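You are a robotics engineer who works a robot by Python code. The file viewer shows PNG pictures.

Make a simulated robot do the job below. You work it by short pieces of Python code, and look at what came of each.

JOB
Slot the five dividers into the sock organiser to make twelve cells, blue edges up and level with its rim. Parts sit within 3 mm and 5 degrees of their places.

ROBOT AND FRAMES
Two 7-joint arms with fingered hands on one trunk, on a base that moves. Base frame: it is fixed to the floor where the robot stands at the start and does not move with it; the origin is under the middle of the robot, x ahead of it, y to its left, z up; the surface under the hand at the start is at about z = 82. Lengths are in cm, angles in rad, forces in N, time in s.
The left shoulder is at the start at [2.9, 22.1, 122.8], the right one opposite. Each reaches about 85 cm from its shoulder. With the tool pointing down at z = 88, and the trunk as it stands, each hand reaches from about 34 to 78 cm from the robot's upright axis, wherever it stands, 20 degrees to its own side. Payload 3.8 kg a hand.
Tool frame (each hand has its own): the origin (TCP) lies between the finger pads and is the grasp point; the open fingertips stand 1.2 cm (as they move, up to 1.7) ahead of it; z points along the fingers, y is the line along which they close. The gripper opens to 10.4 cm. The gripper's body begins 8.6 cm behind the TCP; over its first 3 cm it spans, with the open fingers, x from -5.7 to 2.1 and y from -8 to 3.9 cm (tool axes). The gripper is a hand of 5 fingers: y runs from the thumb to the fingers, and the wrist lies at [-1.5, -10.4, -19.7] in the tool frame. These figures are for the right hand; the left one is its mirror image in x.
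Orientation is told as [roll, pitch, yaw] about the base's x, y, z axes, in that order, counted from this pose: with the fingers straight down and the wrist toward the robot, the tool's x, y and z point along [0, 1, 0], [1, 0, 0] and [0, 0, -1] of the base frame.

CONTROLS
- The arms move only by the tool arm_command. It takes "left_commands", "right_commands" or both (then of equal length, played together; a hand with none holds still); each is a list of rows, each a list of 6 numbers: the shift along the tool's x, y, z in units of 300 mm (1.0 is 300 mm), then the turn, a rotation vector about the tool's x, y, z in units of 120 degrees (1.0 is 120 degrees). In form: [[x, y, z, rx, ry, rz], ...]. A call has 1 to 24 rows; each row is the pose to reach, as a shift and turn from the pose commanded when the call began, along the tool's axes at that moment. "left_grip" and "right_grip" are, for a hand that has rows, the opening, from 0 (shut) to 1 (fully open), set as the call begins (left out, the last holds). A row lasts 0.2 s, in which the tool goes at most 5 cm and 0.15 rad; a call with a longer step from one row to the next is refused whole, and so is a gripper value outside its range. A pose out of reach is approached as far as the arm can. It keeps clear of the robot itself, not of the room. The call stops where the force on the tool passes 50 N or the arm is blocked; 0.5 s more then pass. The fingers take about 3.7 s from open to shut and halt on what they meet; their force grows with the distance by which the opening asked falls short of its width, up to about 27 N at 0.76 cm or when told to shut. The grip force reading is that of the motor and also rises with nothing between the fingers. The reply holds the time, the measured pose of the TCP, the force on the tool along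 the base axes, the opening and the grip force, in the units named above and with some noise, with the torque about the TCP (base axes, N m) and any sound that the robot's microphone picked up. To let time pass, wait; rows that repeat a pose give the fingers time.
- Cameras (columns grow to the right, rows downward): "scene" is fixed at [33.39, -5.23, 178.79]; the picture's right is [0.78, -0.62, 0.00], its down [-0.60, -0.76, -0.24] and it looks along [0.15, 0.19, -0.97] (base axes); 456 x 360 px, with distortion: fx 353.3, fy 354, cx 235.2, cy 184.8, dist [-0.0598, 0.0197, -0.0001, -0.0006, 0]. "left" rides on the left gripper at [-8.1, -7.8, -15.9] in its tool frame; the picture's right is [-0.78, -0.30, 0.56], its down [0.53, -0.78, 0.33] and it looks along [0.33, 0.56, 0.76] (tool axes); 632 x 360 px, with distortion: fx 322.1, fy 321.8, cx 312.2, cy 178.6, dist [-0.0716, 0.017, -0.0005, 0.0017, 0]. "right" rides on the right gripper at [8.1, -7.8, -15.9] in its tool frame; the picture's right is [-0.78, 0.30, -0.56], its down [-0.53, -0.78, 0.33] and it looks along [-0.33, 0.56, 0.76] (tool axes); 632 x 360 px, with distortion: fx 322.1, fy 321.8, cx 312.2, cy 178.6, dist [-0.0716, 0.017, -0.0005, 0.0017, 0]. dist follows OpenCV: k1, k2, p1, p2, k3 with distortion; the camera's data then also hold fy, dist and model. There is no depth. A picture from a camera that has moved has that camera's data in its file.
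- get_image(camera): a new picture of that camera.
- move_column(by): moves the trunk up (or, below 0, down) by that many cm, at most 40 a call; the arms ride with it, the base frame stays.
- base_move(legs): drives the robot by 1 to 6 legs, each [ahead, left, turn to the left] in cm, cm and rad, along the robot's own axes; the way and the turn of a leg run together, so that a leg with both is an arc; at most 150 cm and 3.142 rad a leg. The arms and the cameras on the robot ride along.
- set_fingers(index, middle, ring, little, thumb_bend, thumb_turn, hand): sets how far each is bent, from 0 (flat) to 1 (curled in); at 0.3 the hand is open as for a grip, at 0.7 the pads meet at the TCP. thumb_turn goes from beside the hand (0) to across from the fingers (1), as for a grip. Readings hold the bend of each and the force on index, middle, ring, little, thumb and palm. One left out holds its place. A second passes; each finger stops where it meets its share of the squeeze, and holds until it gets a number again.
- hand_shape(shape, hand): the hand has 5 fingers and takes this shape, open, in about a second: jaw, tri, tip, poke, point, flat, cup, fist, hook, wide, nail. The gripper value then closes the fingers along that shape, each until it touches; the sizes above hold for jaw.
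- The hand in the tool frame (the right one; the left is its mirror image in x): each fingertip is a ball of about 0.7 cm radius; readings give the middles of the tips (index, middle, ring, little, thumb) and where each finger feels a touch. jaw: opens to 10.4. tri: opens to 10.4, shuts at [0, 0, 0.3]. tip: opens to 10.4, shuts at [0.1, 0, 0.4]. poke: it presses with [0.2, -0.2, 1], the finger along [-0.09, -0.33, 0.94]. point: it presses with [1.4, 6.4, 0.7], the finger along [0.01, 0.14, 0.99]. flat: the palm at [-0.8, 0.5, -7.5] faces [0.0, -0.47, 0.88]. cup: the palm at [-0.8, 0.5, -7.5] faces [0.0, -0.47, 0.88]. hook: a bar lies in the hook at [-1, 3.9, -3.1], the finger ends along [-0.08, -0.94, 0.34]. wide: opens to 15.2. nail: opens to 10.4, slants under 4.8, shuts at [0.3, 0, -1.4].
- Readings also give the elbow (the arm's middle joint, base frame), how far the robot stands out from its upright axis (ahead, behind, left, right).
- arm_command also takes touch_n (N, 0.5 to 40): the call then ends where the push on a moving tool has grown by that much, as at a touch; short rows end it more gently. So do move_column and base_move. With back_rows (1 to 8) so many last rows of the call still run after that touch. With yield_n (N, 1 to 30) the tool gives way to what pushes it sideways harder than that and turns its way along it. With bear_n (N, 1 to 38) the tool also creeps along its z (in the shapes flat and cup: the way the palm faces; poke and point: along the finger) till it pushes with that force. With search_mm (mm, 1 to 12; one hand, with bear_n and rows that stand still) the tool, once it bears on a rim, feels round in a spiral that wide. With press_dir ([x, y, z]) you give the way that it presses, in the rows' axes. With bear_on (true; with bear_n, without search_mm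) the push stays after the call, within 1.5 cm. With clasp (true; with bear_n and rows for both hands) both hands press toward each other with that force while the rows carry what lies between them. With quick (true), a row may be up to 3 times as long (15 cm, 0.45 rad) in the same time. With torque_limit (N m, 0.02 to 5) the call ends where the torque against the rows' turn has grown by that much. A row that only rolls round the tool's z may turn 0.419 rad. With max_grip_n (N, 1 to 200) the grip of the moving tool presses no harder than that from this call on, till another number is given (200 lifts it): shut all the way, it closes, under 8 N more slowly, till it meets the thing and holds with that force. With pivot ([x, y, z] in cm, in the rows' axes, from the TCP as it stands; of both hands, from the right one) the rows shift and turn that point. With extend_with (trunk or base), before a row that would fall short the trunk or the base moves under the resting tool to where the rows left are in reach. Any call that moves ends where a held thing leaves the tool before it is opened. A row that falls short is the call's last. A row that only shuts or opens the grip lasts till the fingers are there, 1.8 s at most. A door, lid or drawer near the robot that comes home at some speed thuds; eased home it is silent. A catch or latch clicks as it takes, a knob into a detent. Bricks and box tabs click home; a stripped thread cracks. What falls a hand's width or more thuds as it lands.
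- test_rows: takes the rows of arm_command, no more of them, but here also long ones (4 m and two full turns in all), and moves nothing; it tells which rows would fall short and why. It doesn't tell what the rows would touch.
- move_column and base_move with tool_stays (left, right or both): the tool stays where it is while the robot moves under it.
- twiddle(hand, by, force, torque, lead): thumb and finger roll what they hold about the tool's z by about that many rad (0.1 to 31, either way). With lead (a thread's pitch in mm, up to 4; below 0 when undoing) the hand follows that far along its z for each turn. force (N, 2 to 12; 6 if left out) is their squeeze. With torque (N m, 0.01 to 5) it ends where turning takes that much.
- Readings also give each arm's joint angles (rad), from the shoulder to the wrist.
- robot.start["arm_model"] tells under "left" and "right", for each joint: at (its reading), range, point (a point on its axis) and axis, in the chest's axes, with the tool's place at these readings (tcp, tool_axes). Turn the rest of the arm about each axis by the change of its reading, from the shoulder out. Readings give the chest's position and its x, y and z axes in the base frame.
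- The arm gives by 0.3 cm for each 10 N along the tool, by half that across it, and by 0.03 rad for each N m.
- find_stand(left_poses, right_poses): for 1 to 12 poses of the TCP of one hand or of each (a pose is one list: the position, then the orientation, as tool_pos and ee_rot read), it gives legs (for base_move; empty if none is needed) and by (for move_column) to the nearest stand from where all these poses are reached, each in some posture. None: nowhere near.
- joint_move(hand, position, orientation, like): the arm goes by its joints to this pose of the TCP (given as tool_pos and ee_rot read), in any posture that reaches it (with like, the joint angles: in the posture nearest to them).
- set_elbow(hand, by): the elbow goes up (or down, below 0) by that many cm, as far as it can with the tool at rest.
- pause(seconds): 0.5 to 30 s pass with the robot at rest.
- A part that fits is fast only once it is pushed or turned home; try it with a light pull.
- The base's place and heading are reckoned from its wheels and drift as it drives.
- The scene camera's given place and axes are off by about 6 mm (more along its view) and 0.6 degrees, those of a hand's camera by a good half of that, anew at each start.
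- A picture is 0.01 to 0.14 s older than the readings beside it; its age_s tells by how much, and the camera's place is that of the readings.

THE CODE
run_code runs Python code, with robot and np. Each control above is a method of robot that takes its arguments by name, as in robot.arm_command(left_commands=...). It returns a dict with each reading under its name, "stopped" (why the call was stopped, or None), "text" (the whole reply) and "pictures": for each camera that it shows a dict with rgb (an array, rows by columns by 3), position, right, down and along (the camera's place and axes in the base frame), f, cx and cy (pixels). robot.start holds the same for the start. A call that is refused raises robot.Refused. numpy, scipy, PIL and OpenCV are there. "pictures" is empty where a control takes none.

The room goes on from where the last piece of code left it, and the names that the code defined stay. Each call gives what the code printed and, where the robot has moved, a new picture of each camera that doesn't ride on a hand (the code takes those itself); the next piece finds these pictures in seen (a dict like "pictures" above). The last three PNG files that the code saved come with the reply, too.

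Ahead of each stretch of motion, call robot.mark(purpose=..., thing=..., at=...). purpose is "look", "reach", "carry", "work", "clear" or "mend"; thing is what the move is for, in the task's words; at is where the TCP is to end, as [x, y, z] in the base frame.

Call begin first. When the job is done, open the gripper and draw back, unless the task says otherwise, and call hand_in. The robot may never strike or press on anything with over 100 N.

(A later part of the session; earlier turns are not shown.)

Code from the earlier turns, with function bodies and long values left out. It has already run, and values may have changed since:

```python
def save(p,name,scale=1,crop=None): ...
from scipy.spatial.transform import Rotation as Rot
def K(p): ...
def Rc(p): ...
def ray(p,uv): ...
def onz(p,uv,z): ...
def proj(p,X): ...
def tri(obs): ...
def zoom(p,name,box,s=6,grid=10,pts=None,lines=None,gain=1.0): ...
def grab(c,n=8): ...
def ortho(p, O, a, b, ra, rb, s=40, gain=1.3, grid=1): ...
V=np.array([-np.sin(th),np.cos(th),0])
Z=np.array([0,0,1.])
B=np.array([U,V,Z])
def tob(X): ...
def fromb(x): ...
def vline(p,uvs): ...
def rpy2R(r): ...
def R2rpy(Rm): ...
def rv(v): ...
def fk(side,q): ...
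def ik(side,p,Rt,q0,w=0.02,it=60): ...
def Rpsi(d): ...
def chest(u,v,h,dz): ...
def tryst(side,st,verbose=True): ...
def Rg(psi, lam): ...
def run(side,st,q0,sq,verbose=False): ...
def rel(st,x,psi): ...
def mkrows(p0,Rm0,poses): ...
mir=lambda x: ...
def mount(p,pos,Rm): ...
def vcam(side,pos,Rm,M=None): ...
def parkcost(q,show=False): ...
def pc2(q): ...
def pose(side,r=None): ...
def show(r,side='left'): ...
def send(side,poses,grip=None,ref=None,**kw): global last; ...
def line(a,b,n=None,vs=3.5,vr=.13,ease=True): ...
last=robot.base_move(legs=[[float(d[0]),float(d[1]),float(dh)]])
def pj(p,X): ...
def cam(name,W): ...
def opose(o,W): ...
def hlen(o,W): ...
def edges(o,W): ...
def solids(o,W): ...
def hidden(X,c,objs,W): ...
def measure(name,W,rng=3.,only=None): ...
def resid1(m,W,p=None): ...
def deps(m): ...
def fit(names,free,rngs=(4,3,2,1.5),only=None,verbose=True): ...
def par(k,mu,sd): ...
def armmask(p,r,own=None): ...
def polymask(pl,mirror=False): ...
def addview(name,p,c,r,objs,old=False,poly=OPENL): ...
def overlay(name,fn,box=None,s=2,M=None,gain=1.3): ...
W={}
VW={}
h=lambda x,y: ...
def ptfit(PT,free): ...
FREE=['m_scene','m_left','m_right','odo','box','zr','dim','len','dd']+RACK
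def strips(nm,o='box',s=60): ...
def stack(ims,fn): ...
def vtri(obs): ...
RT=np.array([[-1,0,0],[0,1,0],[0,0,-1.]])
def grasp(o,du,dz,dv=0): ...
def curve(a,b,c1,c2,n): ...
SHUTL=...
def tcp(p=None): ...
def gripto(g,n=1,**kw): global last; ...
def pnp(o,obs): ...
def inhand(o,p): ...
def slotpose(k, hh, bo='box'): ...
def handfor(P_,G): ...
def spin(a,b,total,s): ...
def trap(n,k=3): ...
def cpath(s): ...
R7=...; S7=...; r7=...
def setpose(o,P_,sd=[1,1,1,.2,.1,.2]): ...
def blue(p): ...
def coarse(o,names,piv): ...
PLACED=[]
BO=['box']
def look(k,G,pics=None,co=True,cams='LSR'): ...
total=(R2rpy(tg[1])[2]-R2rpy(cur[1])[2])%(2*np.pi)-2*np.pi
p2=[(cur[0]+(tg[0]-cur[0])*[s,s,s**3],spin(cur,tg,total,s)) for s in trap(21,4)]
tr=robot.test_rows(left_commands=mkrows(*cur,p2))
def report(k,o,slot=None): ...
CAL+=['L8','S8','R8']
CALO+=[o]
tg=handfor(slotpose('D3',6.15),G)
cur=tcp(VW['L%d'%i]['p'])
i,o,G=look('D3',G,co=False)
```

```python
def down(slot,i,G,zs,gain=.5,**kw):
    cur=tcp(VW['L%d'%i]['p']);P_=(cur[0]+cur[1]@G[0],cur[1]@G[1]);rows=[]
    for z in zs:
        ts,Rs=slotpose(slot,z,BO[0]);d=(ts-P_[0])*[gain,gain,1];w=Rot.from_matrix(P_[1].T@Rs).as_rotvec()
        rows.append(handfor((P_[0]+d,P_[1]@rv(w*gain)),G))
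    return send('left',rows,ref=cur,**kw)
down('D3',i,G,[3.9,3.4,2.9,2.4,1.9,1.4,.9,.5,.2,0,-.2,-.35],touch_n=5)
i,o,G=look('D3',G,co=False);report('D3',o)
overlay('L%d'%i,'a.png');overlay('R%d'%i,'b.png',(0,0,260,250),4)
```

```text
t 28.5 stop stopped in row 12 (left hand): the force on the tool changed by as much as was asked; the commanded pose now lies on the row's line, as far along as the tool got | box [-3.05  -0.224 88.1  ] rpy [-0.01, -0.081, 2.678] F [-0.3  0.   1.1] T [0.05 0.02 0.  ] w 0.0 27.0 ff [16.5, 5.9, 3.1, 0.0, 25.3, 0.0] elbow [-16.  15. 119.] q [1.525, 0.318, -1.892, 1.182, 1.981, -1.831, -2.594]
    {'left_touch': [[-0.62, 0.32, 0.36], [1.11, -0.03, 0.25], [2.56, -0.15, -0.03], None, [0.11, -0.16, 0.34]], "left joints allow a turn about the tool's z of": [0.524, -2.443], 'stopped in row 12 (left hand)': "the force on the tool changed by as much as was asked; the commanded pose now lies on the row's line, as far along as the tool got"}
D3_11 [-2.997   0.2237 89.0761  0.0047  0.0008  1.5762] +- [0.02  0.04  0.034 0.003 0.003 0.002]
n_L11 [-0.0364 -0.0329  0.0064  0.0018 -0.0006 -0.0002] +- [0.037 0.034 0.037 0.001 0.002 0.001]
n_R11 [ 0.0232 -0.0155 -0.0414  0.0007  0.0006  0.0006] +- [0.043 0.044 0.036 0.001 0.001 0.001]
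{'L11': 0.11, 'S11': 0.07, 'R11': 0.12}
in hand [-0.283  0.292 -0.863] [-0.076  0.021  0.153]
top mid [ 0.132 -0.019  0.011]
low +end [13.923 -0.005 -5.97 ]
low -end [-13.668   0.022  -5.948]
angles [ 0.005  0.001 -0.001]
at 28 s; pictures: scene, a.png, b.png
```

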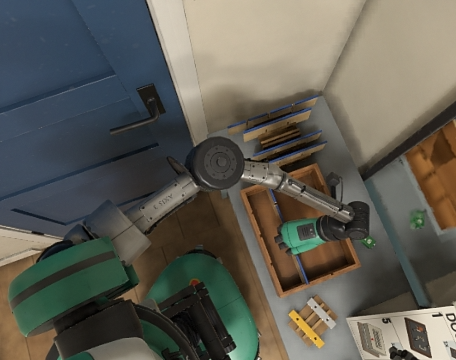

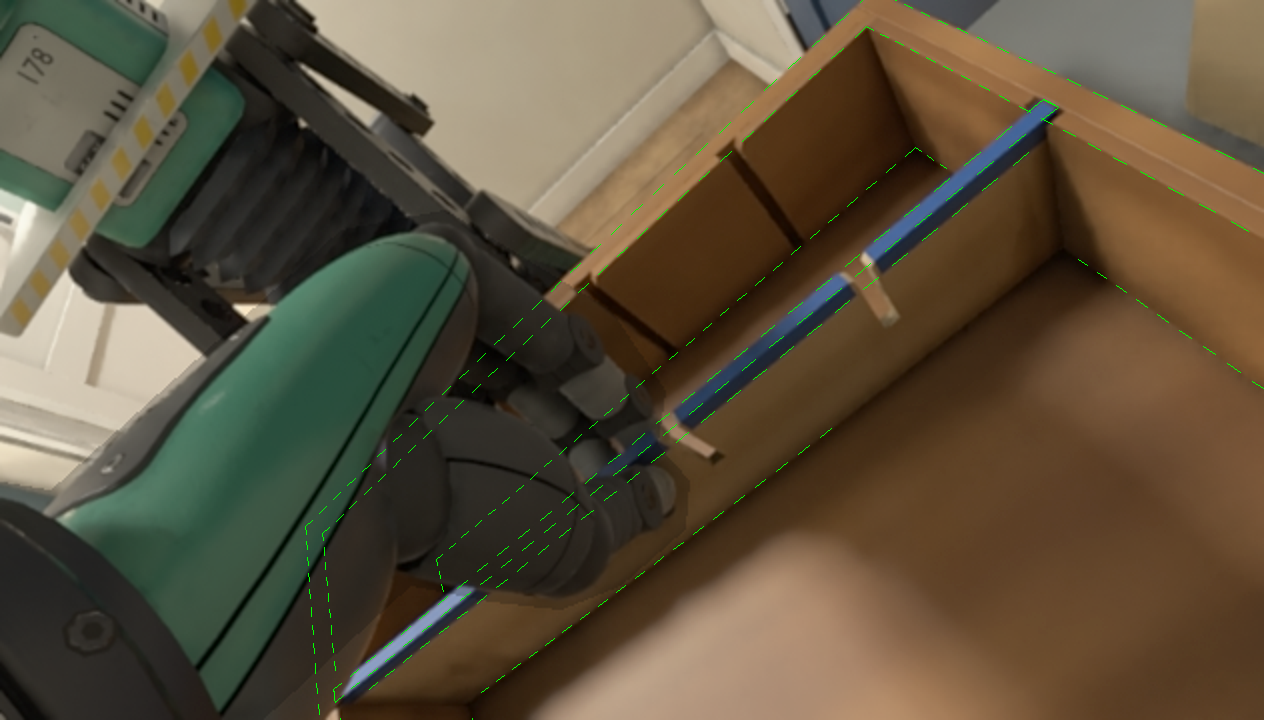

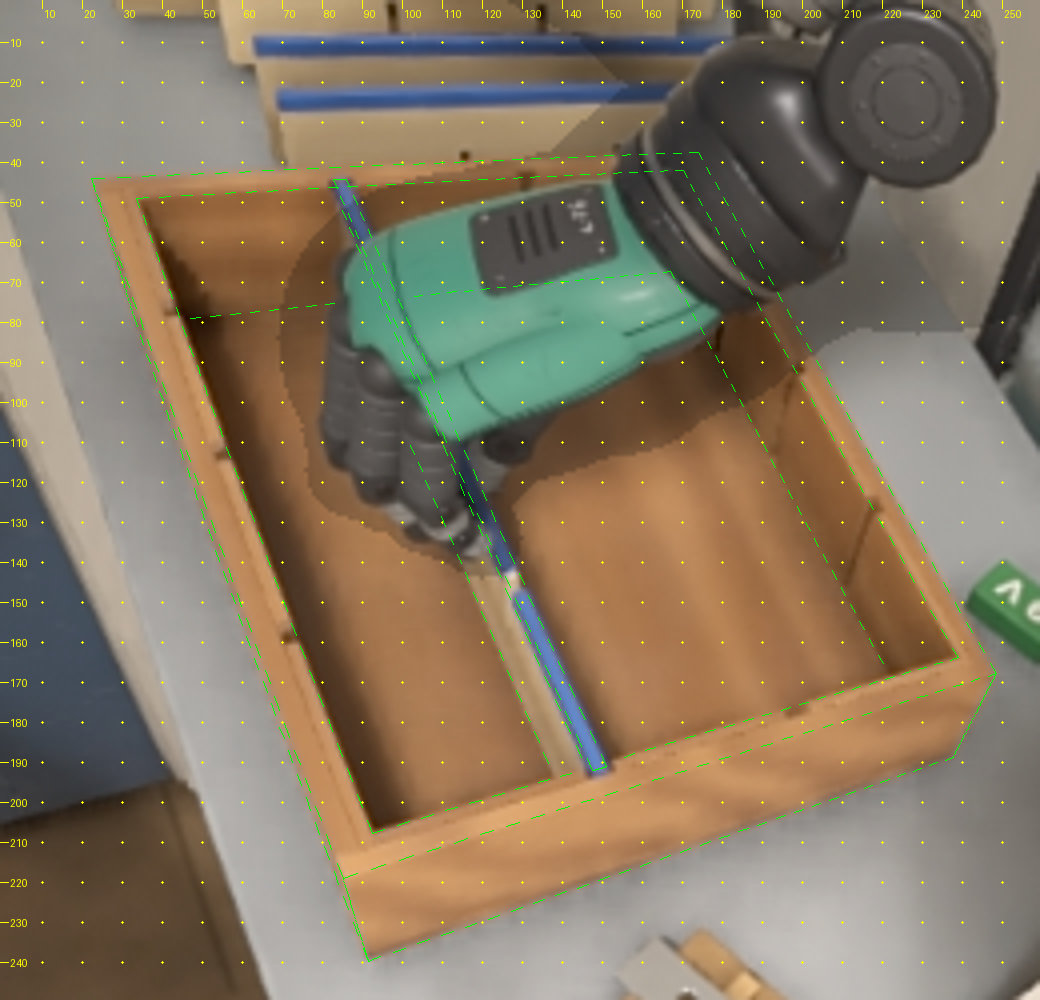

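```python
# the rack as it stands now
for k in ['D1','D2','D4','D5']: par('E'+k[1],W[k],[.5,.5,.03,.03,.003,.05])
addview('S7r',S7,'scene',r7,['box','E1','E2','E4','E5']);addview('R7r',R7,'right',r7,['box','E1','E2','E4','E5'])
fit(['S7r','R7r'],['E1','E2','E4','E5','n_R7r'],(2.5,2,1.5,1.2))
def Gnom(x,z=-.85): return (np.array([x,.12-.15*x,z]),RT@Rot.from_euler('xyz',[-.06,0,.15]).as_matrix())
def upright(o,dz=0): return opose(o,W)[0]+Z*dz,B.T@rv([0,0,W[o][5]])
hov=handfor(upright('E5',4.3),Gnom(.45));print(tob(hov[0]),R2rpy(hov[1]))
cur=tcp();send('left',[(cur[0]-.12*V,cur[1])],ref=cur)
robot.mark(purpose='clear',thing='long divider',at=[float(x) for x in cur[0]+4*Z])
gripto(.15)
cur=tcp();up=(cur[0]+3.5*Z,cur[1])
total=(R2rpy(hov[1])[2]-R2rpy(cur[1])[2])%(2*np.pi);print(total)
def bpath(s):
    e=s**3
    return up[0]+(hov[0]-up[0])*e+Z*1.5*np.sin(np.pi*s**.5),spin(up,hov,total,s)
p1=[(cur[0]+z*Z,cur[1]) for z in(.8,2,3.2)]+[bpath(s*.5) for s in trap(19)];p2=[bpath(.5+s*.5) for s in trap(21,4)]
tr=robot.test_rows(left_commands=mkrows(*cur,(p1+p2)[::2]));print(tr['text'])
if tr['text'].startswith('every'):
    send('left',p1,ref=cur)
    La=grab('left');Sa=grab('scene');Ra=grab('right');ra=last;save(La,'a.png',2);save(Ra,'b.png',2)
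```

```text
E1 [ 6.312  19.4485 88.9235 -0.0004  0.0022  0.0209] +- [0.033 0.042 0.028 0.012 0.003 0.005]
E2 [ 6.2454 22.8364 88.9091 -0.0044  0.0003  0.0204] +- [0.033 0.051 0.028 0.015 0.003 0.005]
E4 [ 6.2001 30.123  88.9294 -0.0248 -0.0002  0.009 ] +- [0.057 0.059 0.03  0.024 0.003 0.01 ]
E5 [ 6.1648 33.1723 88.8866 -0.0078  0.0016  0.02  ] +- [0.075 0.038 0.03  0.016 0.003 0.004]
{'S7r': 0.1, 'R7r': 0.13}
[ 6.603 33.113 92.331] [ 0.009 -0.059  1.126]
t 29.1 stop None | box [-2.981 -0.243 88.29 ] rpy [-0.01, -0.081, 2.678] F [0.  1.3 2.3] T [0.02 0.01 0.  ] w 0.0 26.8 ff [16.3, 6.4, 2.1, 0.1, 24.8, 0.0] elbow [-16.  14. 118.] q [1.524, 0.314, -1.89, 1.176, 1.981, -1.833, -2.594]
    {'left_touch': [[-0.54, 0.35, 0.36], [1.01, -0.01, 0.4], [2.69, -0.22, -0.13], None, [0.1, -0.15, 0.31]], "left joints allow a turn about the tool's z of": [0.524, -2.443]}
t 31.0 stop None | box [-2.98  -0.148 88.01 ] rpy [-0.01, -0.081, 2.678] F [-0.1  0.4  0.5] T [ 0.01 -0.02  0.01] w 1.47 0.1 ff [0.0, 0.1, 0.0, 0.0, 0.0, 0.0] elbow [-17.  14. 119.] q [1.524, 0.318, -1.89, 1.18, 1.979, -1.831, -2.592]
    {'left_mean force': [0.23, 0.74, 0.67], 'right_mean force': [0.19, 0.08, -0.13], "left joints allow a turn about the tool's z of": [0.524, -2.443]}
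[[-0.51, 1.53, 0.43], [1.07, 1.52, 0.36], [2.87, 1.54, 0.02], [4.31, 1.68, -1.23], [-0.06, -1.6, 0.24]]
4.729796440999916
every row is in reach
left fingertips at the last pose, as now bent (base frame): [[70.1, 23.9, 91.9], [68.6, 24.6, 91.9], [67.0, 25.3, 92.3], [65.7, 26.1, 93.5], [68.3, 21.3, 91.8]]
t 35.7 stop None | box [-1.764  3.875 92.78 ] rpy [-0.004, -0.075, -1.239] F [-0.3 -0.4  0.3] T [-0.02 -0.02 -0.01] w 1.47 0.1 ff [0.0, 0.0, 0.0, 0.1, 0.0, 0.0] elbow [-34.  31. 123.] q [1.696, 1.178, -1.97, 1.984, 1.78, -0.569, -0.475]
    {"left joints allow a turn about the tool's z of": [2.793, 0.0]}
at 36 s; pictures: scene, a.png, b.png
```

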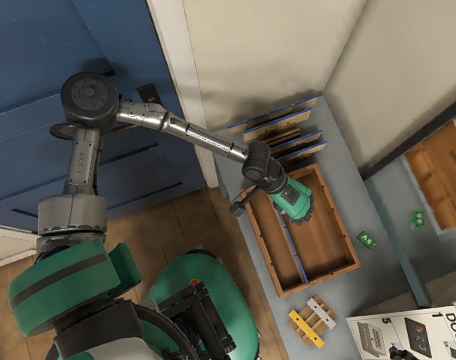

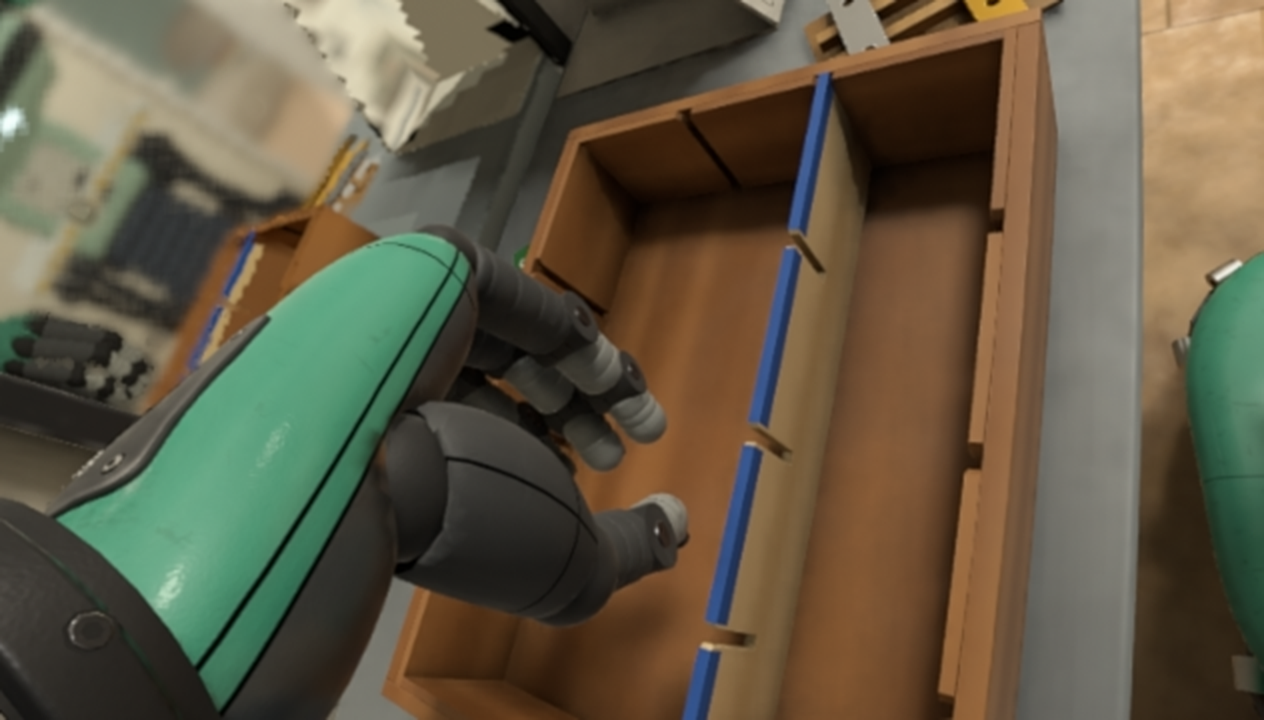

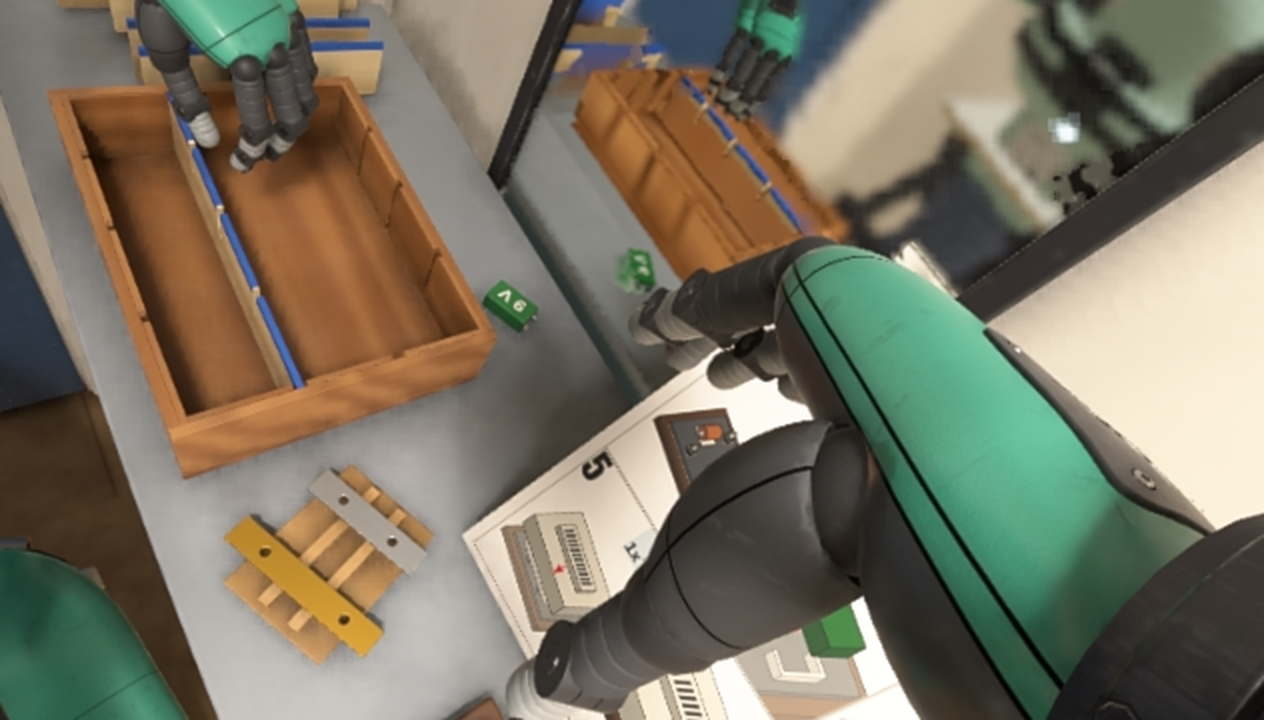

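```python
print(last['stands out'],last['robot x, y, heading'],last['left_elbow'],last['chest position'])
x0,y0,h0=last['robot x, y, heading'];print('elbow in robot axes',rv([0,0,-h0])@(np.array(last['left_elbow'])-[x0,y0,0]))
cpos=np.array(last['chest position']);cax=np.array(last['chest axes']).T
def simq(path,q=None):
    q=np.array(last['left_joint angles'] if q is None else q);out=[]
    for p,Rt in path:
        for _ in range(6):
            t,Rm,pts,ax=fk('left',q);e=np.r_[(cax.T@(p-cpos)-t)/30,Rot.from_matrix(cax.T@Rt@Rm.T).as_rotvec()]
            J=np.r_[np.cross(ax,t-pts).T/30,ax.T];q=q+np.linalg.pinv(J)@e
        P_=tob(cpos+pts@cax.T);a=P_[5]-P_[1];a/=np.linalg.norm(a);c=P_[1]+a*((P_[3]-P_[1])@a);rad=np.linalg.norm(P_[3]-c)
        out.append(np.r_[P_[3],c[1]+rad*np.sqrt(1-a[1]**2),q])
    return np.array(out)
print(simq(p2)[::2].round(1))
```

```text
[50.7, 35.6, 55.3, 58.0] [6.47, -11.44, -0.155] [30.02, 33.31, 122.56] [5.16, -11.28, 122.9]
elbow in robot axes [ 16.359  47.849 122.56 ]
[[-34.   31.3 122.5  31.4   1.7   1.2  -2.    2.    1.7  -0.6  -0.4]
 [-34.9  31.5 122.8  31.7   1.8   1.2  -2.    2.    1.5  -0.5  -0.1]
 [-35.8  31.8 122.7  31.9   1.8   1.2  -2.    2.1   1.1  -0.6   0.5]
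 [-36.2  31.9 122.3  31.9   1.7   1.3  -2.    2.1   0.8  -0.7   0.9]
 [-35.8  31.8 122.   31.8   1.7   1.2  -2.    2.1   0.7  -0.9   1.2]
 [-34.8  31.5 121.9  31.6   1.7   1.2  -1.9   2.1   0.7  -1.    1.4]
 [-33.5  31.1 121.8  31.2   1.7   1.2  -1.9   2.    0.7  -1.2   1.6]
 [-32.   30.5 121.8  30.6   1.6   1.1  -1.9   1.9   0.7  -1.3   1.7]
 [-30.2  29.6 121.6  29.8   1.6   1.   -1.9   1.7   0.8  -1.4   1.8]
 [-28.2  28.5 121.3  28.6   1.6   1.   -1.9   1.5   0.9  -1.4   1.9]
 [-27.1  27.8 121.1  28.    1.6   0.9  -1.8   1.4   0.9  -1.4   1.9]]
at 36 s; pictures: none, as the robot has not moved
```

```python
robot.mark(purpose='reach',thing='long divider',at=[float(x) for x in hov[0]-4.3*Z])
last=robot.set_elbow(hand='left',by=-9);show(last)
cur=tcp();total=(R2rpy(hov[1])[2]-R2rpy(cur[1])[2])%(2*np.pi);dd_=B@(hov[0]-cur[0])
p2=[(cur[0]+B.T@(dd_*[1-(1-s)**2,s**1.3,s])+Z*1.0*np.sin(np.pi*s),spin(cur,hov,total,s)) for s in trap(22,5)]
print(simq(p2)[::3].round(1))
tr=robot.test_rows(left_commands=mkrows(*cur,p2));print(tr['text'])
if tr['text'].startswith('every'):
    send('left',p2,ref=cur)
    Lb=grab('left');addview('Lb',Lb,'left',last,['box','E1','E2','E4','E5'],poly=SHUTL)
    fit(['S7r','R7r','Lb'],['E1','E2','E4','E5','n_R7r','n_Lb'],(5,4,3,2,1.5,1.2),verbose=2);overlay('Lb','a.png')
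```

```text
t 37.3 stop None | box [-1.795  3.907 92.78 ] rpy [-0.004, -0.075, -1.234] F [0.2 0.3 0.2] T [-0.03  0.   -0.03] w 1.47 0.0 ff [0.1, 0.0, 0.1, 0.0, 0.0, 0.0] elbow [-36.  31. 114.] q [0.894, 1.164, -1.052, 1.993, 1.529, -0.845, -0.426]
[[-36.4  30.7 114.4  31.4   0.9   1.2  -1.1   2.    1.5  -0.8  -0.4]
 [-36.8  30.9 114.8  31.6   0.9   1.2  -1.1   2.    1.3  -0.8  -0.1]
 [-37.   31.  114.8  31.6   0.9   1.2  -1.    2.    1.   -0.9   0.5]
 [-36.3  30.6 114.2  31.4   0.9   1.2  -1.    2.    0.7  -1.    0.9]
 [-34.8  29.9 113.2  30.9   0.9   1.1  -1.    1.9   0.6  -1.3   1.2]
 [-32.7  28.7 112.3  30.    0.9   1.   -1.    1.7   0.5  -1.5   1.4]
 [-30.1  27.2 111.7  28.7   1.    0.9  -1.    1.5   0.5  -1.6   1.6]
 [-28.8  26.4 111.6  28.    1.    0.9  -0.9   1.4   0.5  -1.7   1.6]]
every row is in reach
left fingertips at the last pose, as now bent (base frame): [[70.4, 23.7, 92.0], [68.9, 24.4, 92.1], [67.3, 25.1, 92.5], [66.0, 25.9, 93.7], [68.5, 21.2, 91.9]]
t 42.2 stop None | box [ 6.41  32.954 92.33 ] rpy [0.006, -0.062, 1.125] F [-0.9  0.   0.8] T [-0.02  0.02  0.03] w 1.47 0.0 ff [0.0, 0.0, 0.0, 0.0, 0.0, 0.0] elbow [-29.  26. 111.] q [0.96, 0.838, -0.887, 1.381, 0.41, -1.674, 1.6]
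    {"left joints allow a turn about the tool's z of": [2.618, -1.047]}
E1 [ 6.3044 19.4495 88.9238 -0.0002  0.0022  0.0208] +- [0.033 0.042 0.028 0.012 0.003 0.005]
E2 [ 6.2273 22.824  88.9101 -0.004  -0.0001  0.0176] +- [0.031 0.039 0.027 0.004 0.003 0.005]
E4 [ 6.0962 30.0653 88.9299 -0.0865  0.0001  0.0241] +- [0.036 0.026 0.029 0.005 0.003 0.002]
E5 [ 6.0604 33.0363 88.8889  0.0001  0.0015  0.0202] +- [0.043 0.025 0.028 0.003 0.003 0.002]
n_R7r [ 0.0285 -0.0213 -0.0499  0.0008  0.0007  0.0006] +- [0.043 0.04  0.034 0.001 0.001 0.001]
n_Lb [ 0.0073 -0.0717  0.0272  0.0018 -0.0002 -0.0012] +- [0.043 0.039 0.035 0.002 0.002 0.002]
{'S7r': 0.09, 'R7r': 0.14, 'Lb': 0.05}
at 42 s; pictures: scene, a.png
```

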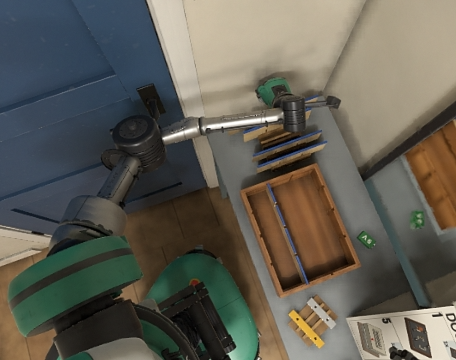

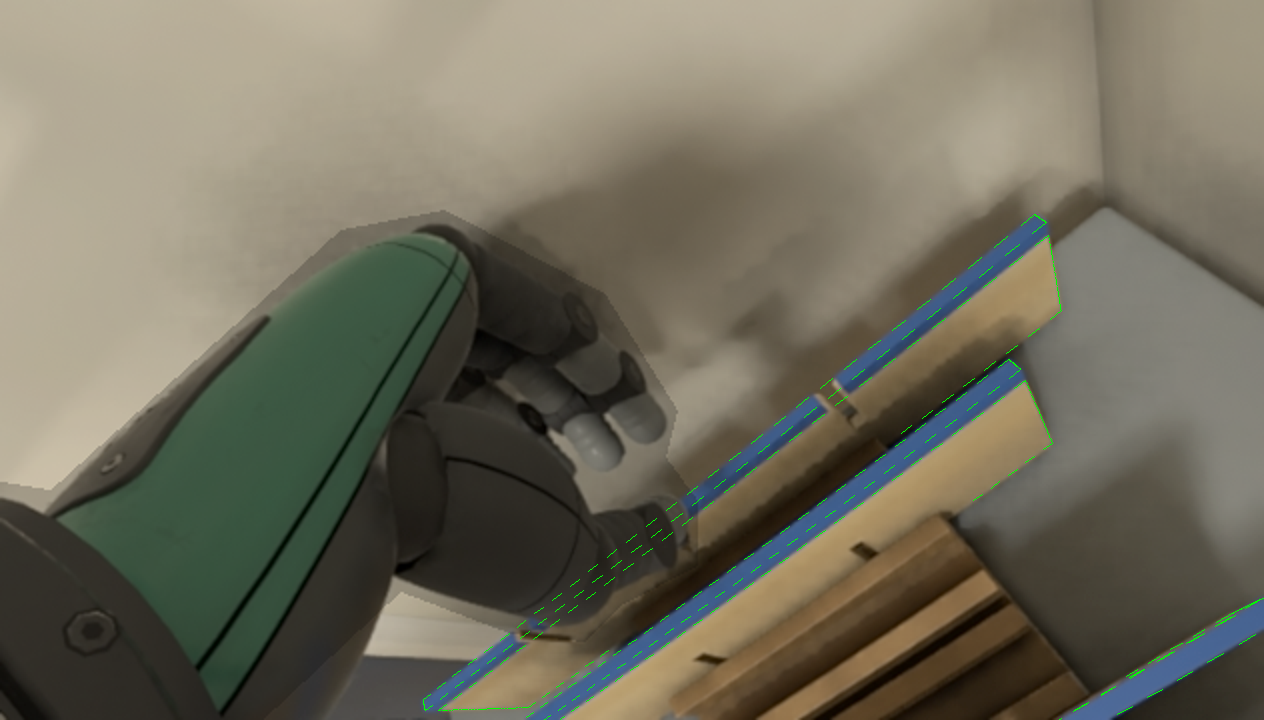

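```python
G=Gnom(.45,-.8);g=handfor(upright('E5'),G)
def truetcp(nm):
    v=VW[nm];t,Rm=tcp(v['p']);e=W['n_'+nm];C=Rc(v['p']);Q=C.T@rv(e[3:])@C;u_,_,vt=np.linalg.svd(Q);Q=u_@vt
    return v['p']['position']+C.T@e[:3]+Q@(t-v['p']['position']),Q@Rm
cur=truetcp('Lb');print(tob(cur[0]),tob(g[0]))
go=(g[0]+.2*V,g[1])
send('left',[(go[0]+z*Z,go[1]) for z in (3.6,2.6,1.5,.5,0)],ref=cur,touch_n=3)
if not last['stopped']:
    send('left',[g]*7,ref=go,grip=0.0);print(last['left_fingertips'])
save(grab('left',2),'a.png',2)
```

```text
[ 6.601 32.941 92.357] [ 6.499 32.974 88.083]
t 44.4 stop None | box [ 6.518 33.336 88.11 ] rpy [0.006, -0.063, 1.122] F [ 0.8  0.7 -0.4] T [-0.01  0.03  0.01] w 1.47 0.1 ff [0.0, 0.0, 0.0, 0.0, 0.0, 0.1] elbow [-29.  26. 109.] q [0.908, 0.806, -0.901, 1.312, 0.377, -1.588, 1.63]
    {"left joints allow a turn about the tool's z of": [2.443, -0.873]}
t 45.9 stop None | box [ 6.37  33.077 88.25 ] rpy [0.006, -0.063, 1.122] F [-0.4  0.6  0.7] T [ 0.03 -0.01 -0.05] w 0.02 26.8 ff [14.3, 6.6, 4.1, 0.1, 24.7, 0.0] elbow [-29.  26. 110.] q [0.925, 0.819, -0.934, 1.323, 0.398, -1.588, 1.648]
    {'left_mean force': [-0.08, -0.02, -0.01], 'left_touch': [[-0.72, 0.3, 0.39], [1.07, 0.15, 0.28], [2.74, -0.16, -0.08], None, [-0.05, -0.27, 0.29]], 'right_mean force': [-0.08, -0.33, -0.04], "left joints allow a turn about the tool's z of": [2.443, -0.873]}
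[[-0.67, 0.72, 0.45], [0.98, 0.43, 0.29], [2.67, 0.22, 0.09], [4.32, 0.12, -1.23], [-0.09, -0.6, 0.2]]
at 46 s; pictures: scene, a.png
```

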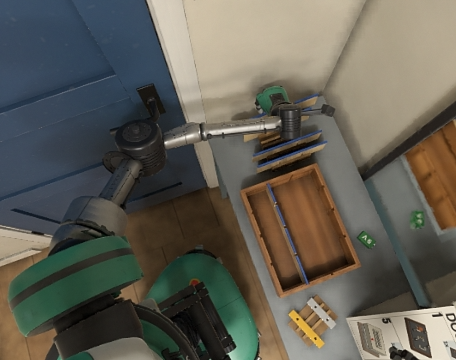

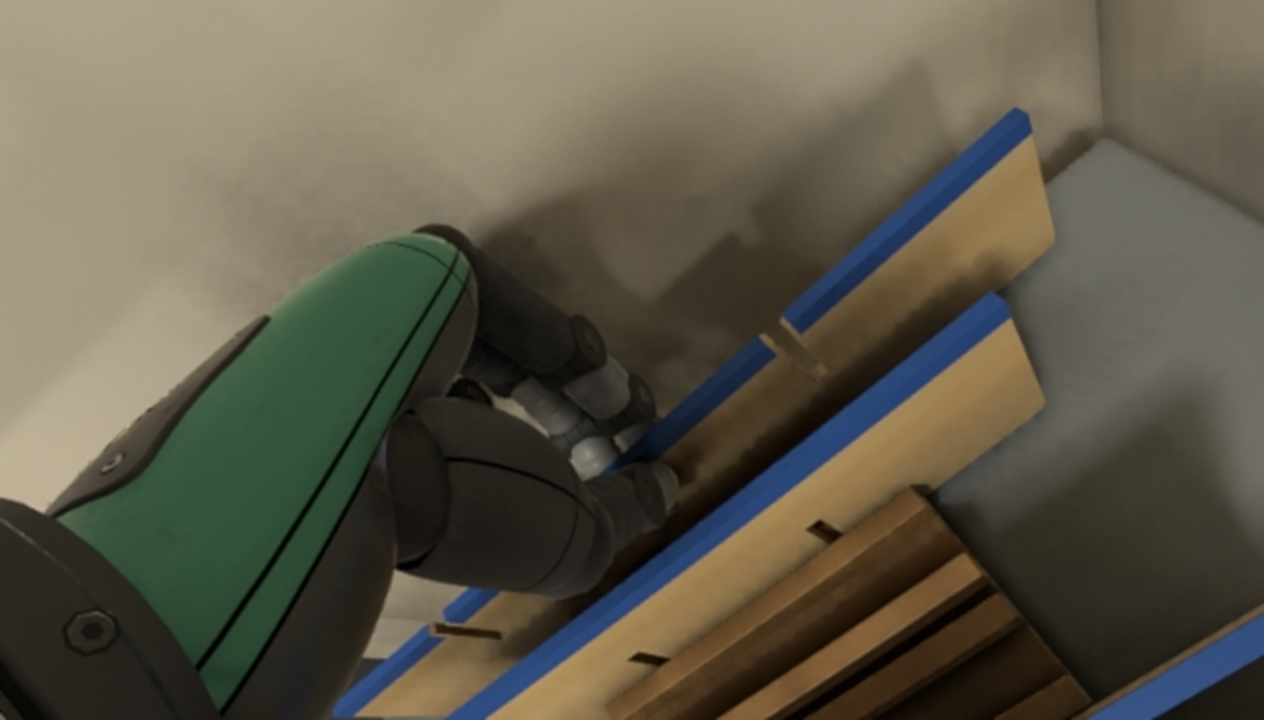

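```python
hd=tob(onz(cam('S1',W),[(110,131),(157,118)],101.5));print('handle',hd)
def hclear(E):
    d=hd[1]-hd[0];s=np.clip((E[:,:3]-hd[0])@d/(d@d),0,1);return np.linalg.norm(E[:,:3]-hd[0]-s[:,None]*d,axis=1).min(),E[:,1].max()
cur=g;tg=handfor(slotpose('D5',7.2),G);up=(cur[0]+7.8*Z,cur[1])
total=R2rpy(tg[1])[2]-R2rpy(cur[1])[2];print(total)
path=[(cur[0]+z*Z,cur[1]) for z in(.4,1.2,2.4,4,5.8,7.3)]+[(up[0]+(tg[0]-up[0])*s+Z*1.0*np.sin(np.pi*s**.6),spin(up,tg,total,s)) for s in trap(18,5)]
E=simq(path+[handfor(slotpose('D5',z),G) for z in(5,3,0)]);print(hclear(E),E[-4:].round(1))
tr=robot.test_rows(left_commands=mkrows(*cur,path));print(tr['text'])
if tr['text'].startswith('every') and hclear(E)[0]>9.5:
    robot.mark(purpose='carry',thing='long divider',at=[float(x) for x in handfor(slotpose('D5',0),G)[0]])
    send('left',path,ref=cur)
    setpose('D3_p',slotpose('D3',0),[.1,.2,.1,.02,.01,.005]);PLACED.append('D3_p')
    addview('La',La,'left',ra,['box','D3_p'],poly=SHUTL)
    i,o,G=look('D5',G);report('D5',o)
    overlay('L%d'%i,'a.png');overlay('R%d'%i,'b.png',(0,0,280,250),4)
```

```text
handle [[-36.248  36.248 101.5  ]
 [-24.577  35.561 101.5  ]]
-1.5846585722401203
(np.float64(12.154544437905043), np.float64(28.43598817641509)) [[-29.9  26.5 110.5  28.1   0.9   0.9  -1.1   2.1   0.7  -1.2   0.8]
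 [-30.3  26.4 109.8  27.9   0.9   0.9  -1.1   2.1   0.6  -1.2   0.8]
 [-30.6  26.2 109.2  27.7   0.9   0.9  -1.1   2.    0.6  -1.1   0.8]
 [-31.   25.8 108.2  27.3   0.8   0.9  -1.1   2.    0.5  -1.1   0.8]]
every row is in reach
left fingertips at the last pose, as now bent (base frame): [[56.5, -9.0, 95.0], [57.1, -7.5, 95.1], [57.6, -5.8, 95.3], [58.2, -4.3, 96.7], [55.6, -8.0, 95.2]]
t 51.1 stop None | box [ 3.735 -0.427 95.56 ] rpy [0.008, -0.055, -0.457] F [-0.   0.4 -0.7] T [-0.01 -0.03 -0.05] w 0.02 26.8 ff [17.2, 4.6, 3.8, 0.0, 25.5, 0.0] elbow [-30.  26. 110.] q [0.939, 0.864, -1.054, 2.073, 0.67, -1.232, 0.806]
    {'left_touch': [[-0.8, 0.38, 0.43], [0.98, -0.01, 0.24], [2.53, -0.38, -0.13], None, [-0.17, -0.25, 0.32]], "left joints allow a turn about the tool's z of": [3.491, -2.269]}
D5_12 [ 3.8244 -0.0515 96.3479 -0.0524  0.0186 -1.4785] +- [0.035 0.025 0.062 0.002 0.004 0.002]
n_L12 [ 0.0331 -0.1107  0.0809  0.0017  0.0008 -0.0012] +- [0.033 0.032 0.017 0.001 0.001 0.001]
n_R12 [ 0.0325 -0.0132 -0.0492  0.0009  0.0006  0.0006] +- [0.04  0.042 0.034 0.001 0.001 0.001]
{'L12': 0.08, 'S12': 0.09, 'R12': 0.12}
in hand [ 0.271  0.203 -0.812] [-0.109  0.021  0.231]
top mid [0.186 0.039 7.283]
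low +end [13.845  0.901  1.065]
low -end [-13.64   -1.466   1.579]
angles [-0.052  0.019  0.086]
at 51 s; pictures: scene, a.png, b.png
```

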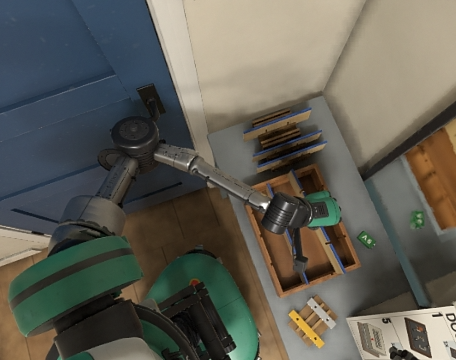

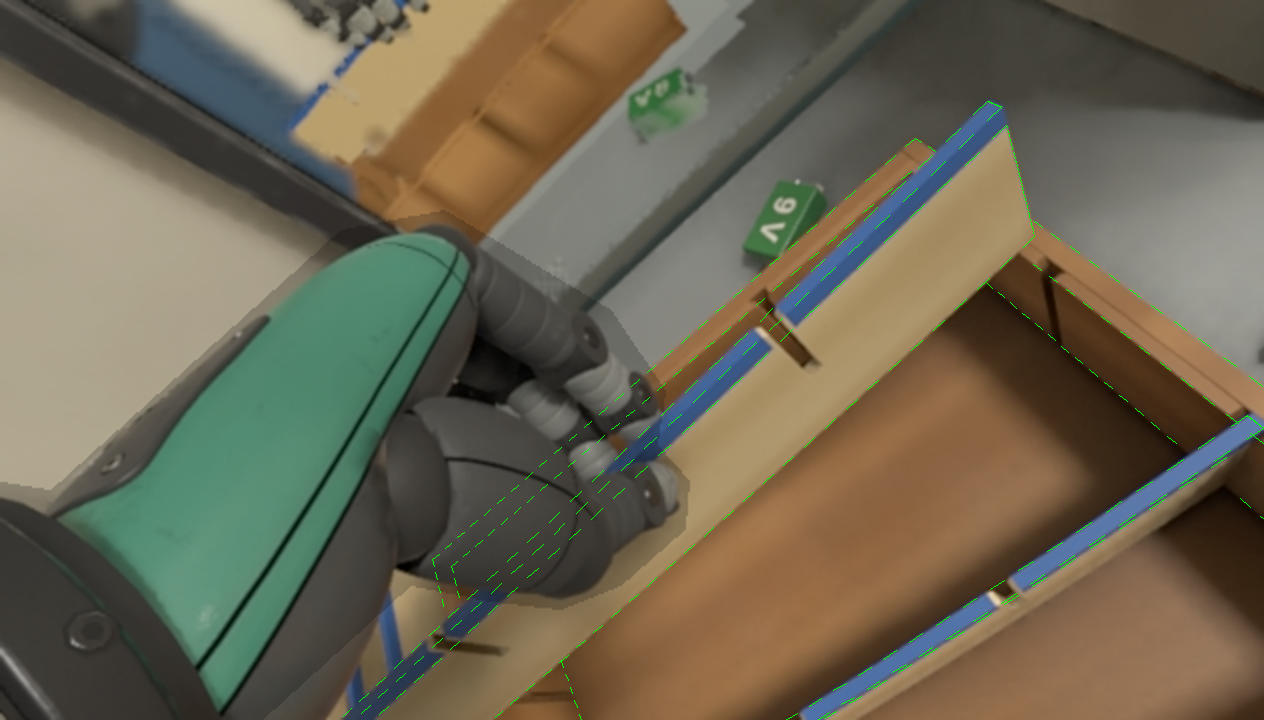

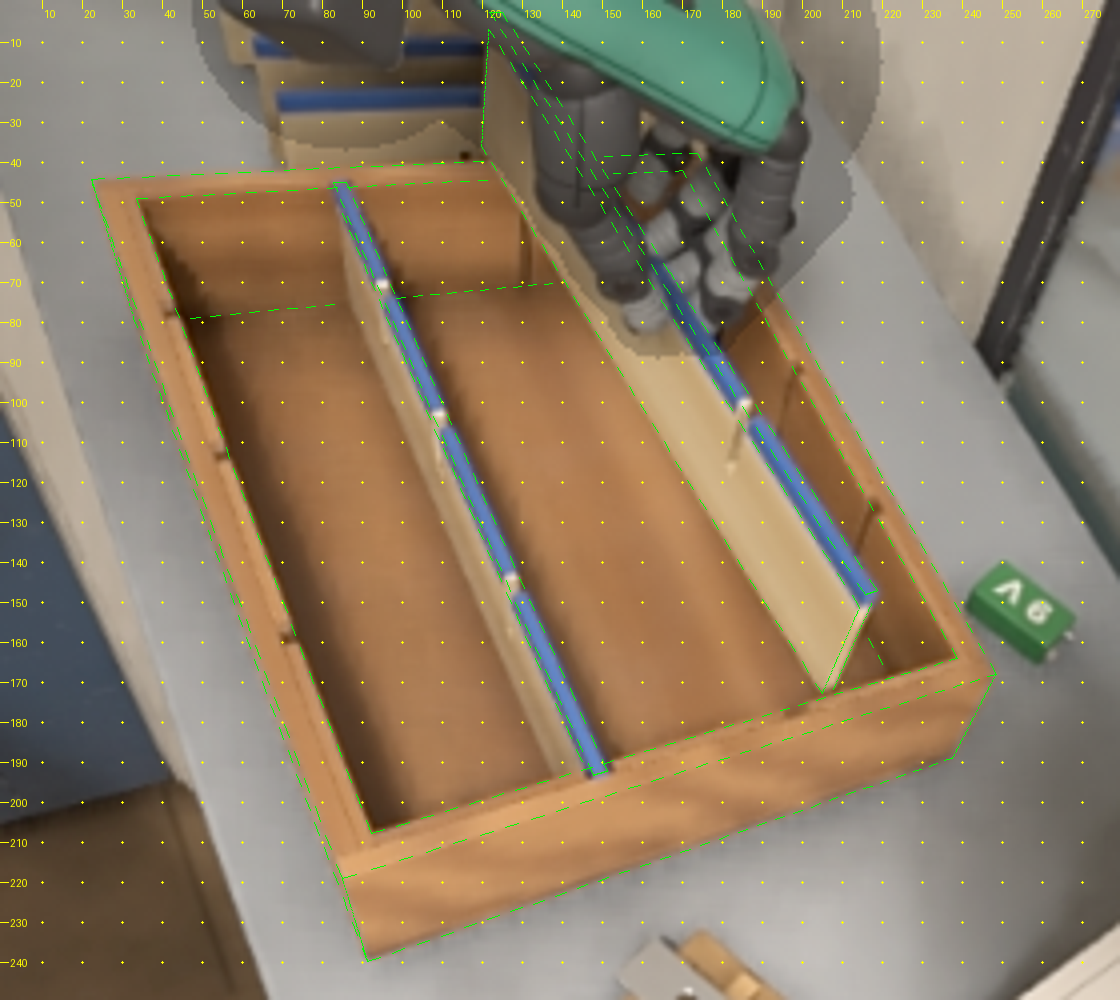

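```python
CAL+=['La','L12','S12','R12'];CALO+=[o,'D3_p']
fit(CAL,FREE+CALO+['n_'+n for n in CAL],(3,2,1.5,1.2),verbose=0);G=inhand(o,VW['L12']['p']);report('D5',o);report('D3','D3_p');print(W['box'],W['m_left'],W['len'],W['dim'])
cur=tcp(VW['L%d'%i]['p']);tg=handfor(slotpose('D5',6.25),G)
send('left',line(cur,tg,5),ref=cur,touch_n=2.5)
i,o,G=look('D5',G);report('D5',o)
overlay('L%d'%i,'a.png');overlay('R%d'%i,'b.png',(100,0,240,200),6)
```

```text
in hand [ 0.301  0.17  -0.783] [-0.109  0.022  0.231]
top mid [0.192 0.022 7.294]
low +end [13.837  0.885  1.066]
low -end [-13.636  -1.486   1.613]
angles [-0.053  0.02   0.086]
top mid [-0.058  0.02   0.044]
low +end [13.717 -0.    -5.955]
low -end [-13.863   0.033  -5.885]
angles [-0.001  0.003 -0.001]
[0.374 0.153 0.006] [-0.188  0.067  0.518 -0.009  0.004  0.005] [27.58  20.625] [11.084 14.602  9.983 13.497  5.943  6.726]
t 52.5 stop None | box [ 3.81  -0.045 94.32 ] rpy [0.002, -0.117, -0.546] F [ 0.2 -0.  -0.5] T [-0.03  0.01  0.06] w 0.02 27.2 ff [17.1, 4.6, 3.8, 0.1, 25.7, 0.1] elbow [-32.  27. 110.] q [0.888, 0.925, -1.054, 2.082, 0.661, -1.073, 0.733]
    {'left_touch': [[-0.76, 0.3, 0.35], [1.0, 0.02, 0.28], [2.61, -0.43, -0.08], None, [-0.02, -0.21, 0.28]], "left joints allow a turn about the tool's z of": [3.491, -1.222]}
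D5_13 [ 3.8127  0.3487 95.1851  0.0042 -0.0022 -1.5737] +- [0.029 0.021 0.046 0.002 0.003 0.002]
n_L13 [-0.0419  0.0062 -0.0649 -0.0009 -0.0004 -0.0003] +- [0.03  0.027 0.014 0.001 0.001 0.001]
n_R13 [ 0.0084 -0.0102 -0.0293  0.0008  0.0004  0.0005] +- [0.039 0.042 0.034 0.001 0.001 0.001]
{'L13': 0.07, 'S13': 0.09, 'R13': 0.11}
in hand [ 0.384  0.044 -0.892] [-0.11   0.024  0.228]
top mid [-0.174  0.04   6.162]
low +end [13.628 -0.06   0.228]
low -end [-13.951   0.189   0.168]
angles [ 0.004 -0.002 -0.009]
at 53 s; pictures: scene, a.png, b.png
```

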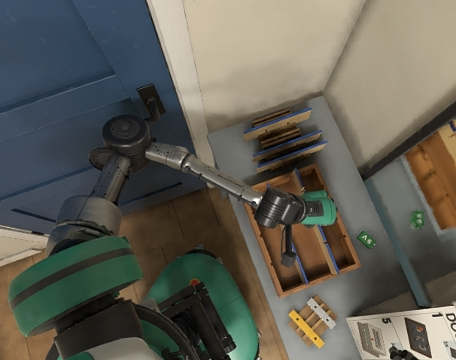

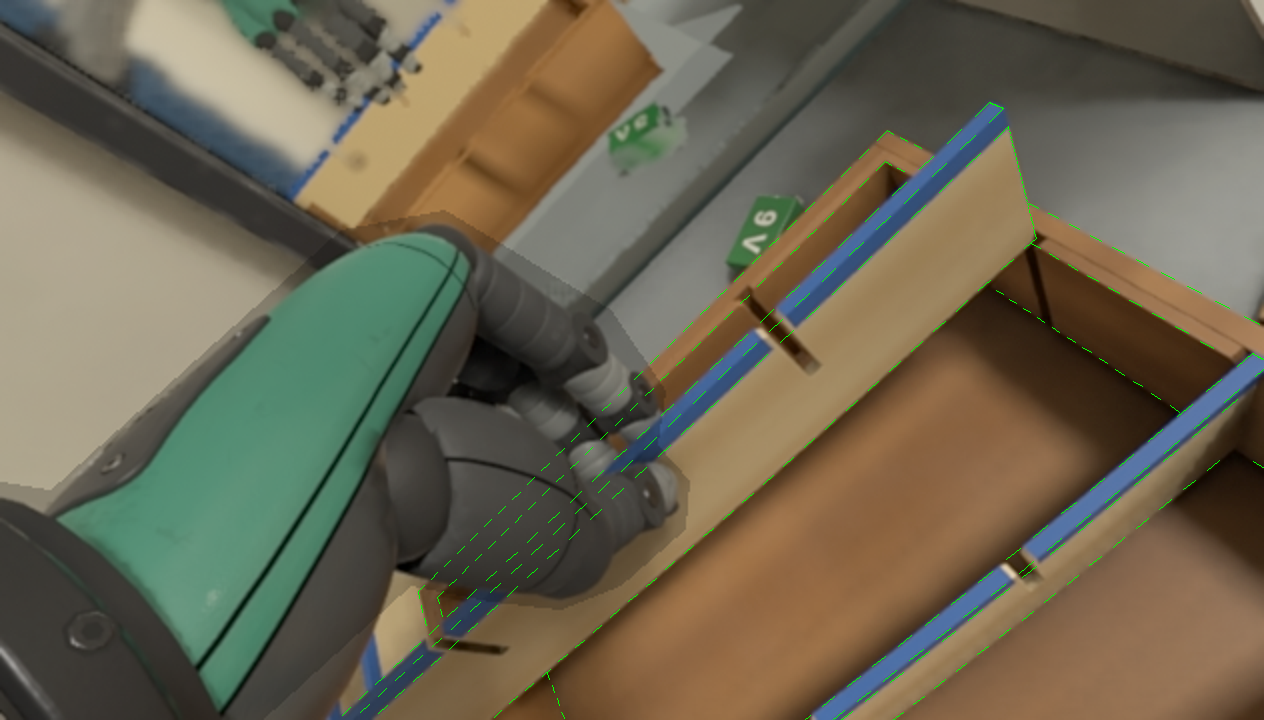

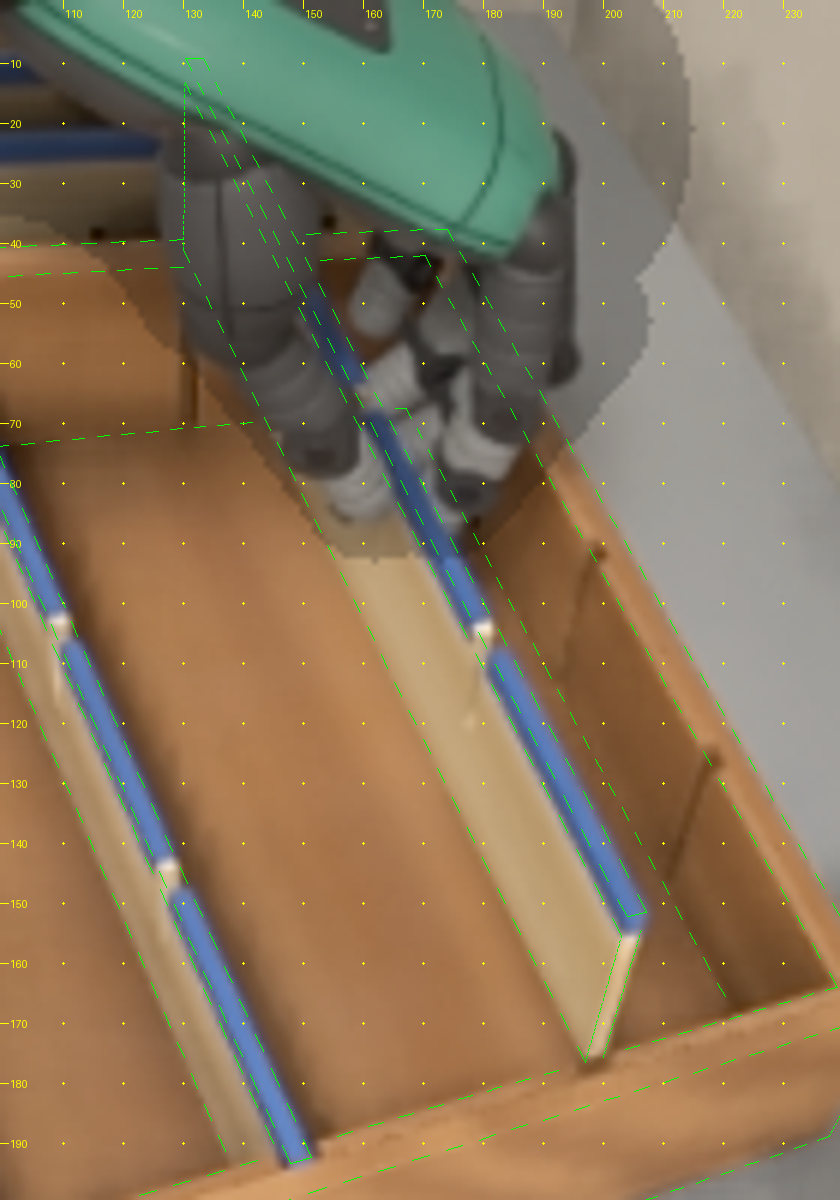

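```python
down('D5',i,G,[6.15,6.0,5.7,5.3,4.8,4.3],gain=.9,touch_n=2.5)
i,o,G=look('D5',G);report('D5',o)
overlay('L%d'%i,'a.png');overlay('S%d'%i,'b.png',(225,150,375,305),6)
```

```text
t 54.3 stop stopped in row 6 (left hand): the force on the tool changed by as much as was asked; the commanded pose now lies on the row's line, as far along as the tool got | box [ 3.708 -0.151 93.29 ] rpy [0.003, -0.109, -0.537] F [ 0.5  0.2 -0.5] T [ 0.01 -0.01 -0.02] w 0.02 27.3 ff [16.5, 5.0, 4.1, 0.0, 25.5, 0.0] elbow [-31.  27. 110.] q [0.873, 0.909, -1.063, 2.072, 0.635, -1.077, 0.745]
    {'left_touch': [[-0.71, 0.36, 0.38], [0.96, -0.05, 0.26], [2.56, -0.27, -0.13], None, [-0.01, -0.16, 0.37]], "left joints allow a turn about the tool's z of": [3.491, -1.222], 'stopped in row 6 (left hand)': "the force on the tool changed by as much as was asked; the commanded pose now lies on the row's line, as far along as the tool got"}
D5_14 [ 3.7031  0.1326 94.1924  0.0063  0.0177 -1.5621] +- [0.03  0.023 0.047 0.002 0.004 0.002]
n_L14 [ 0.0081  0.0142 -0.0322  0.0004  0.0001  0.0005] +- [0.03  0.025 0.012 0.001 0.001 0.001]
n_R14 [ 0.0107 -0.0148 -0.0291  0.0007  0.0002  0.0005] +- [0.041 0.045 0.035 0.001 0.001 0.001]
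{'L14': 0.07, 'S14': 0.1, 'R14': 0.11}
in hand [ 0.363  0.056 -0.86 ] [-0.099  0.039  0.228]
top mid [ 0.041 -0.071  5.169]
low +end [13.723  0.001 -1.038]
low -end [-13.853  -0.069  -0.549]
angles [0.006 0.018 0.003]
at 54 s; pictures: scene, a.png, b.png
```

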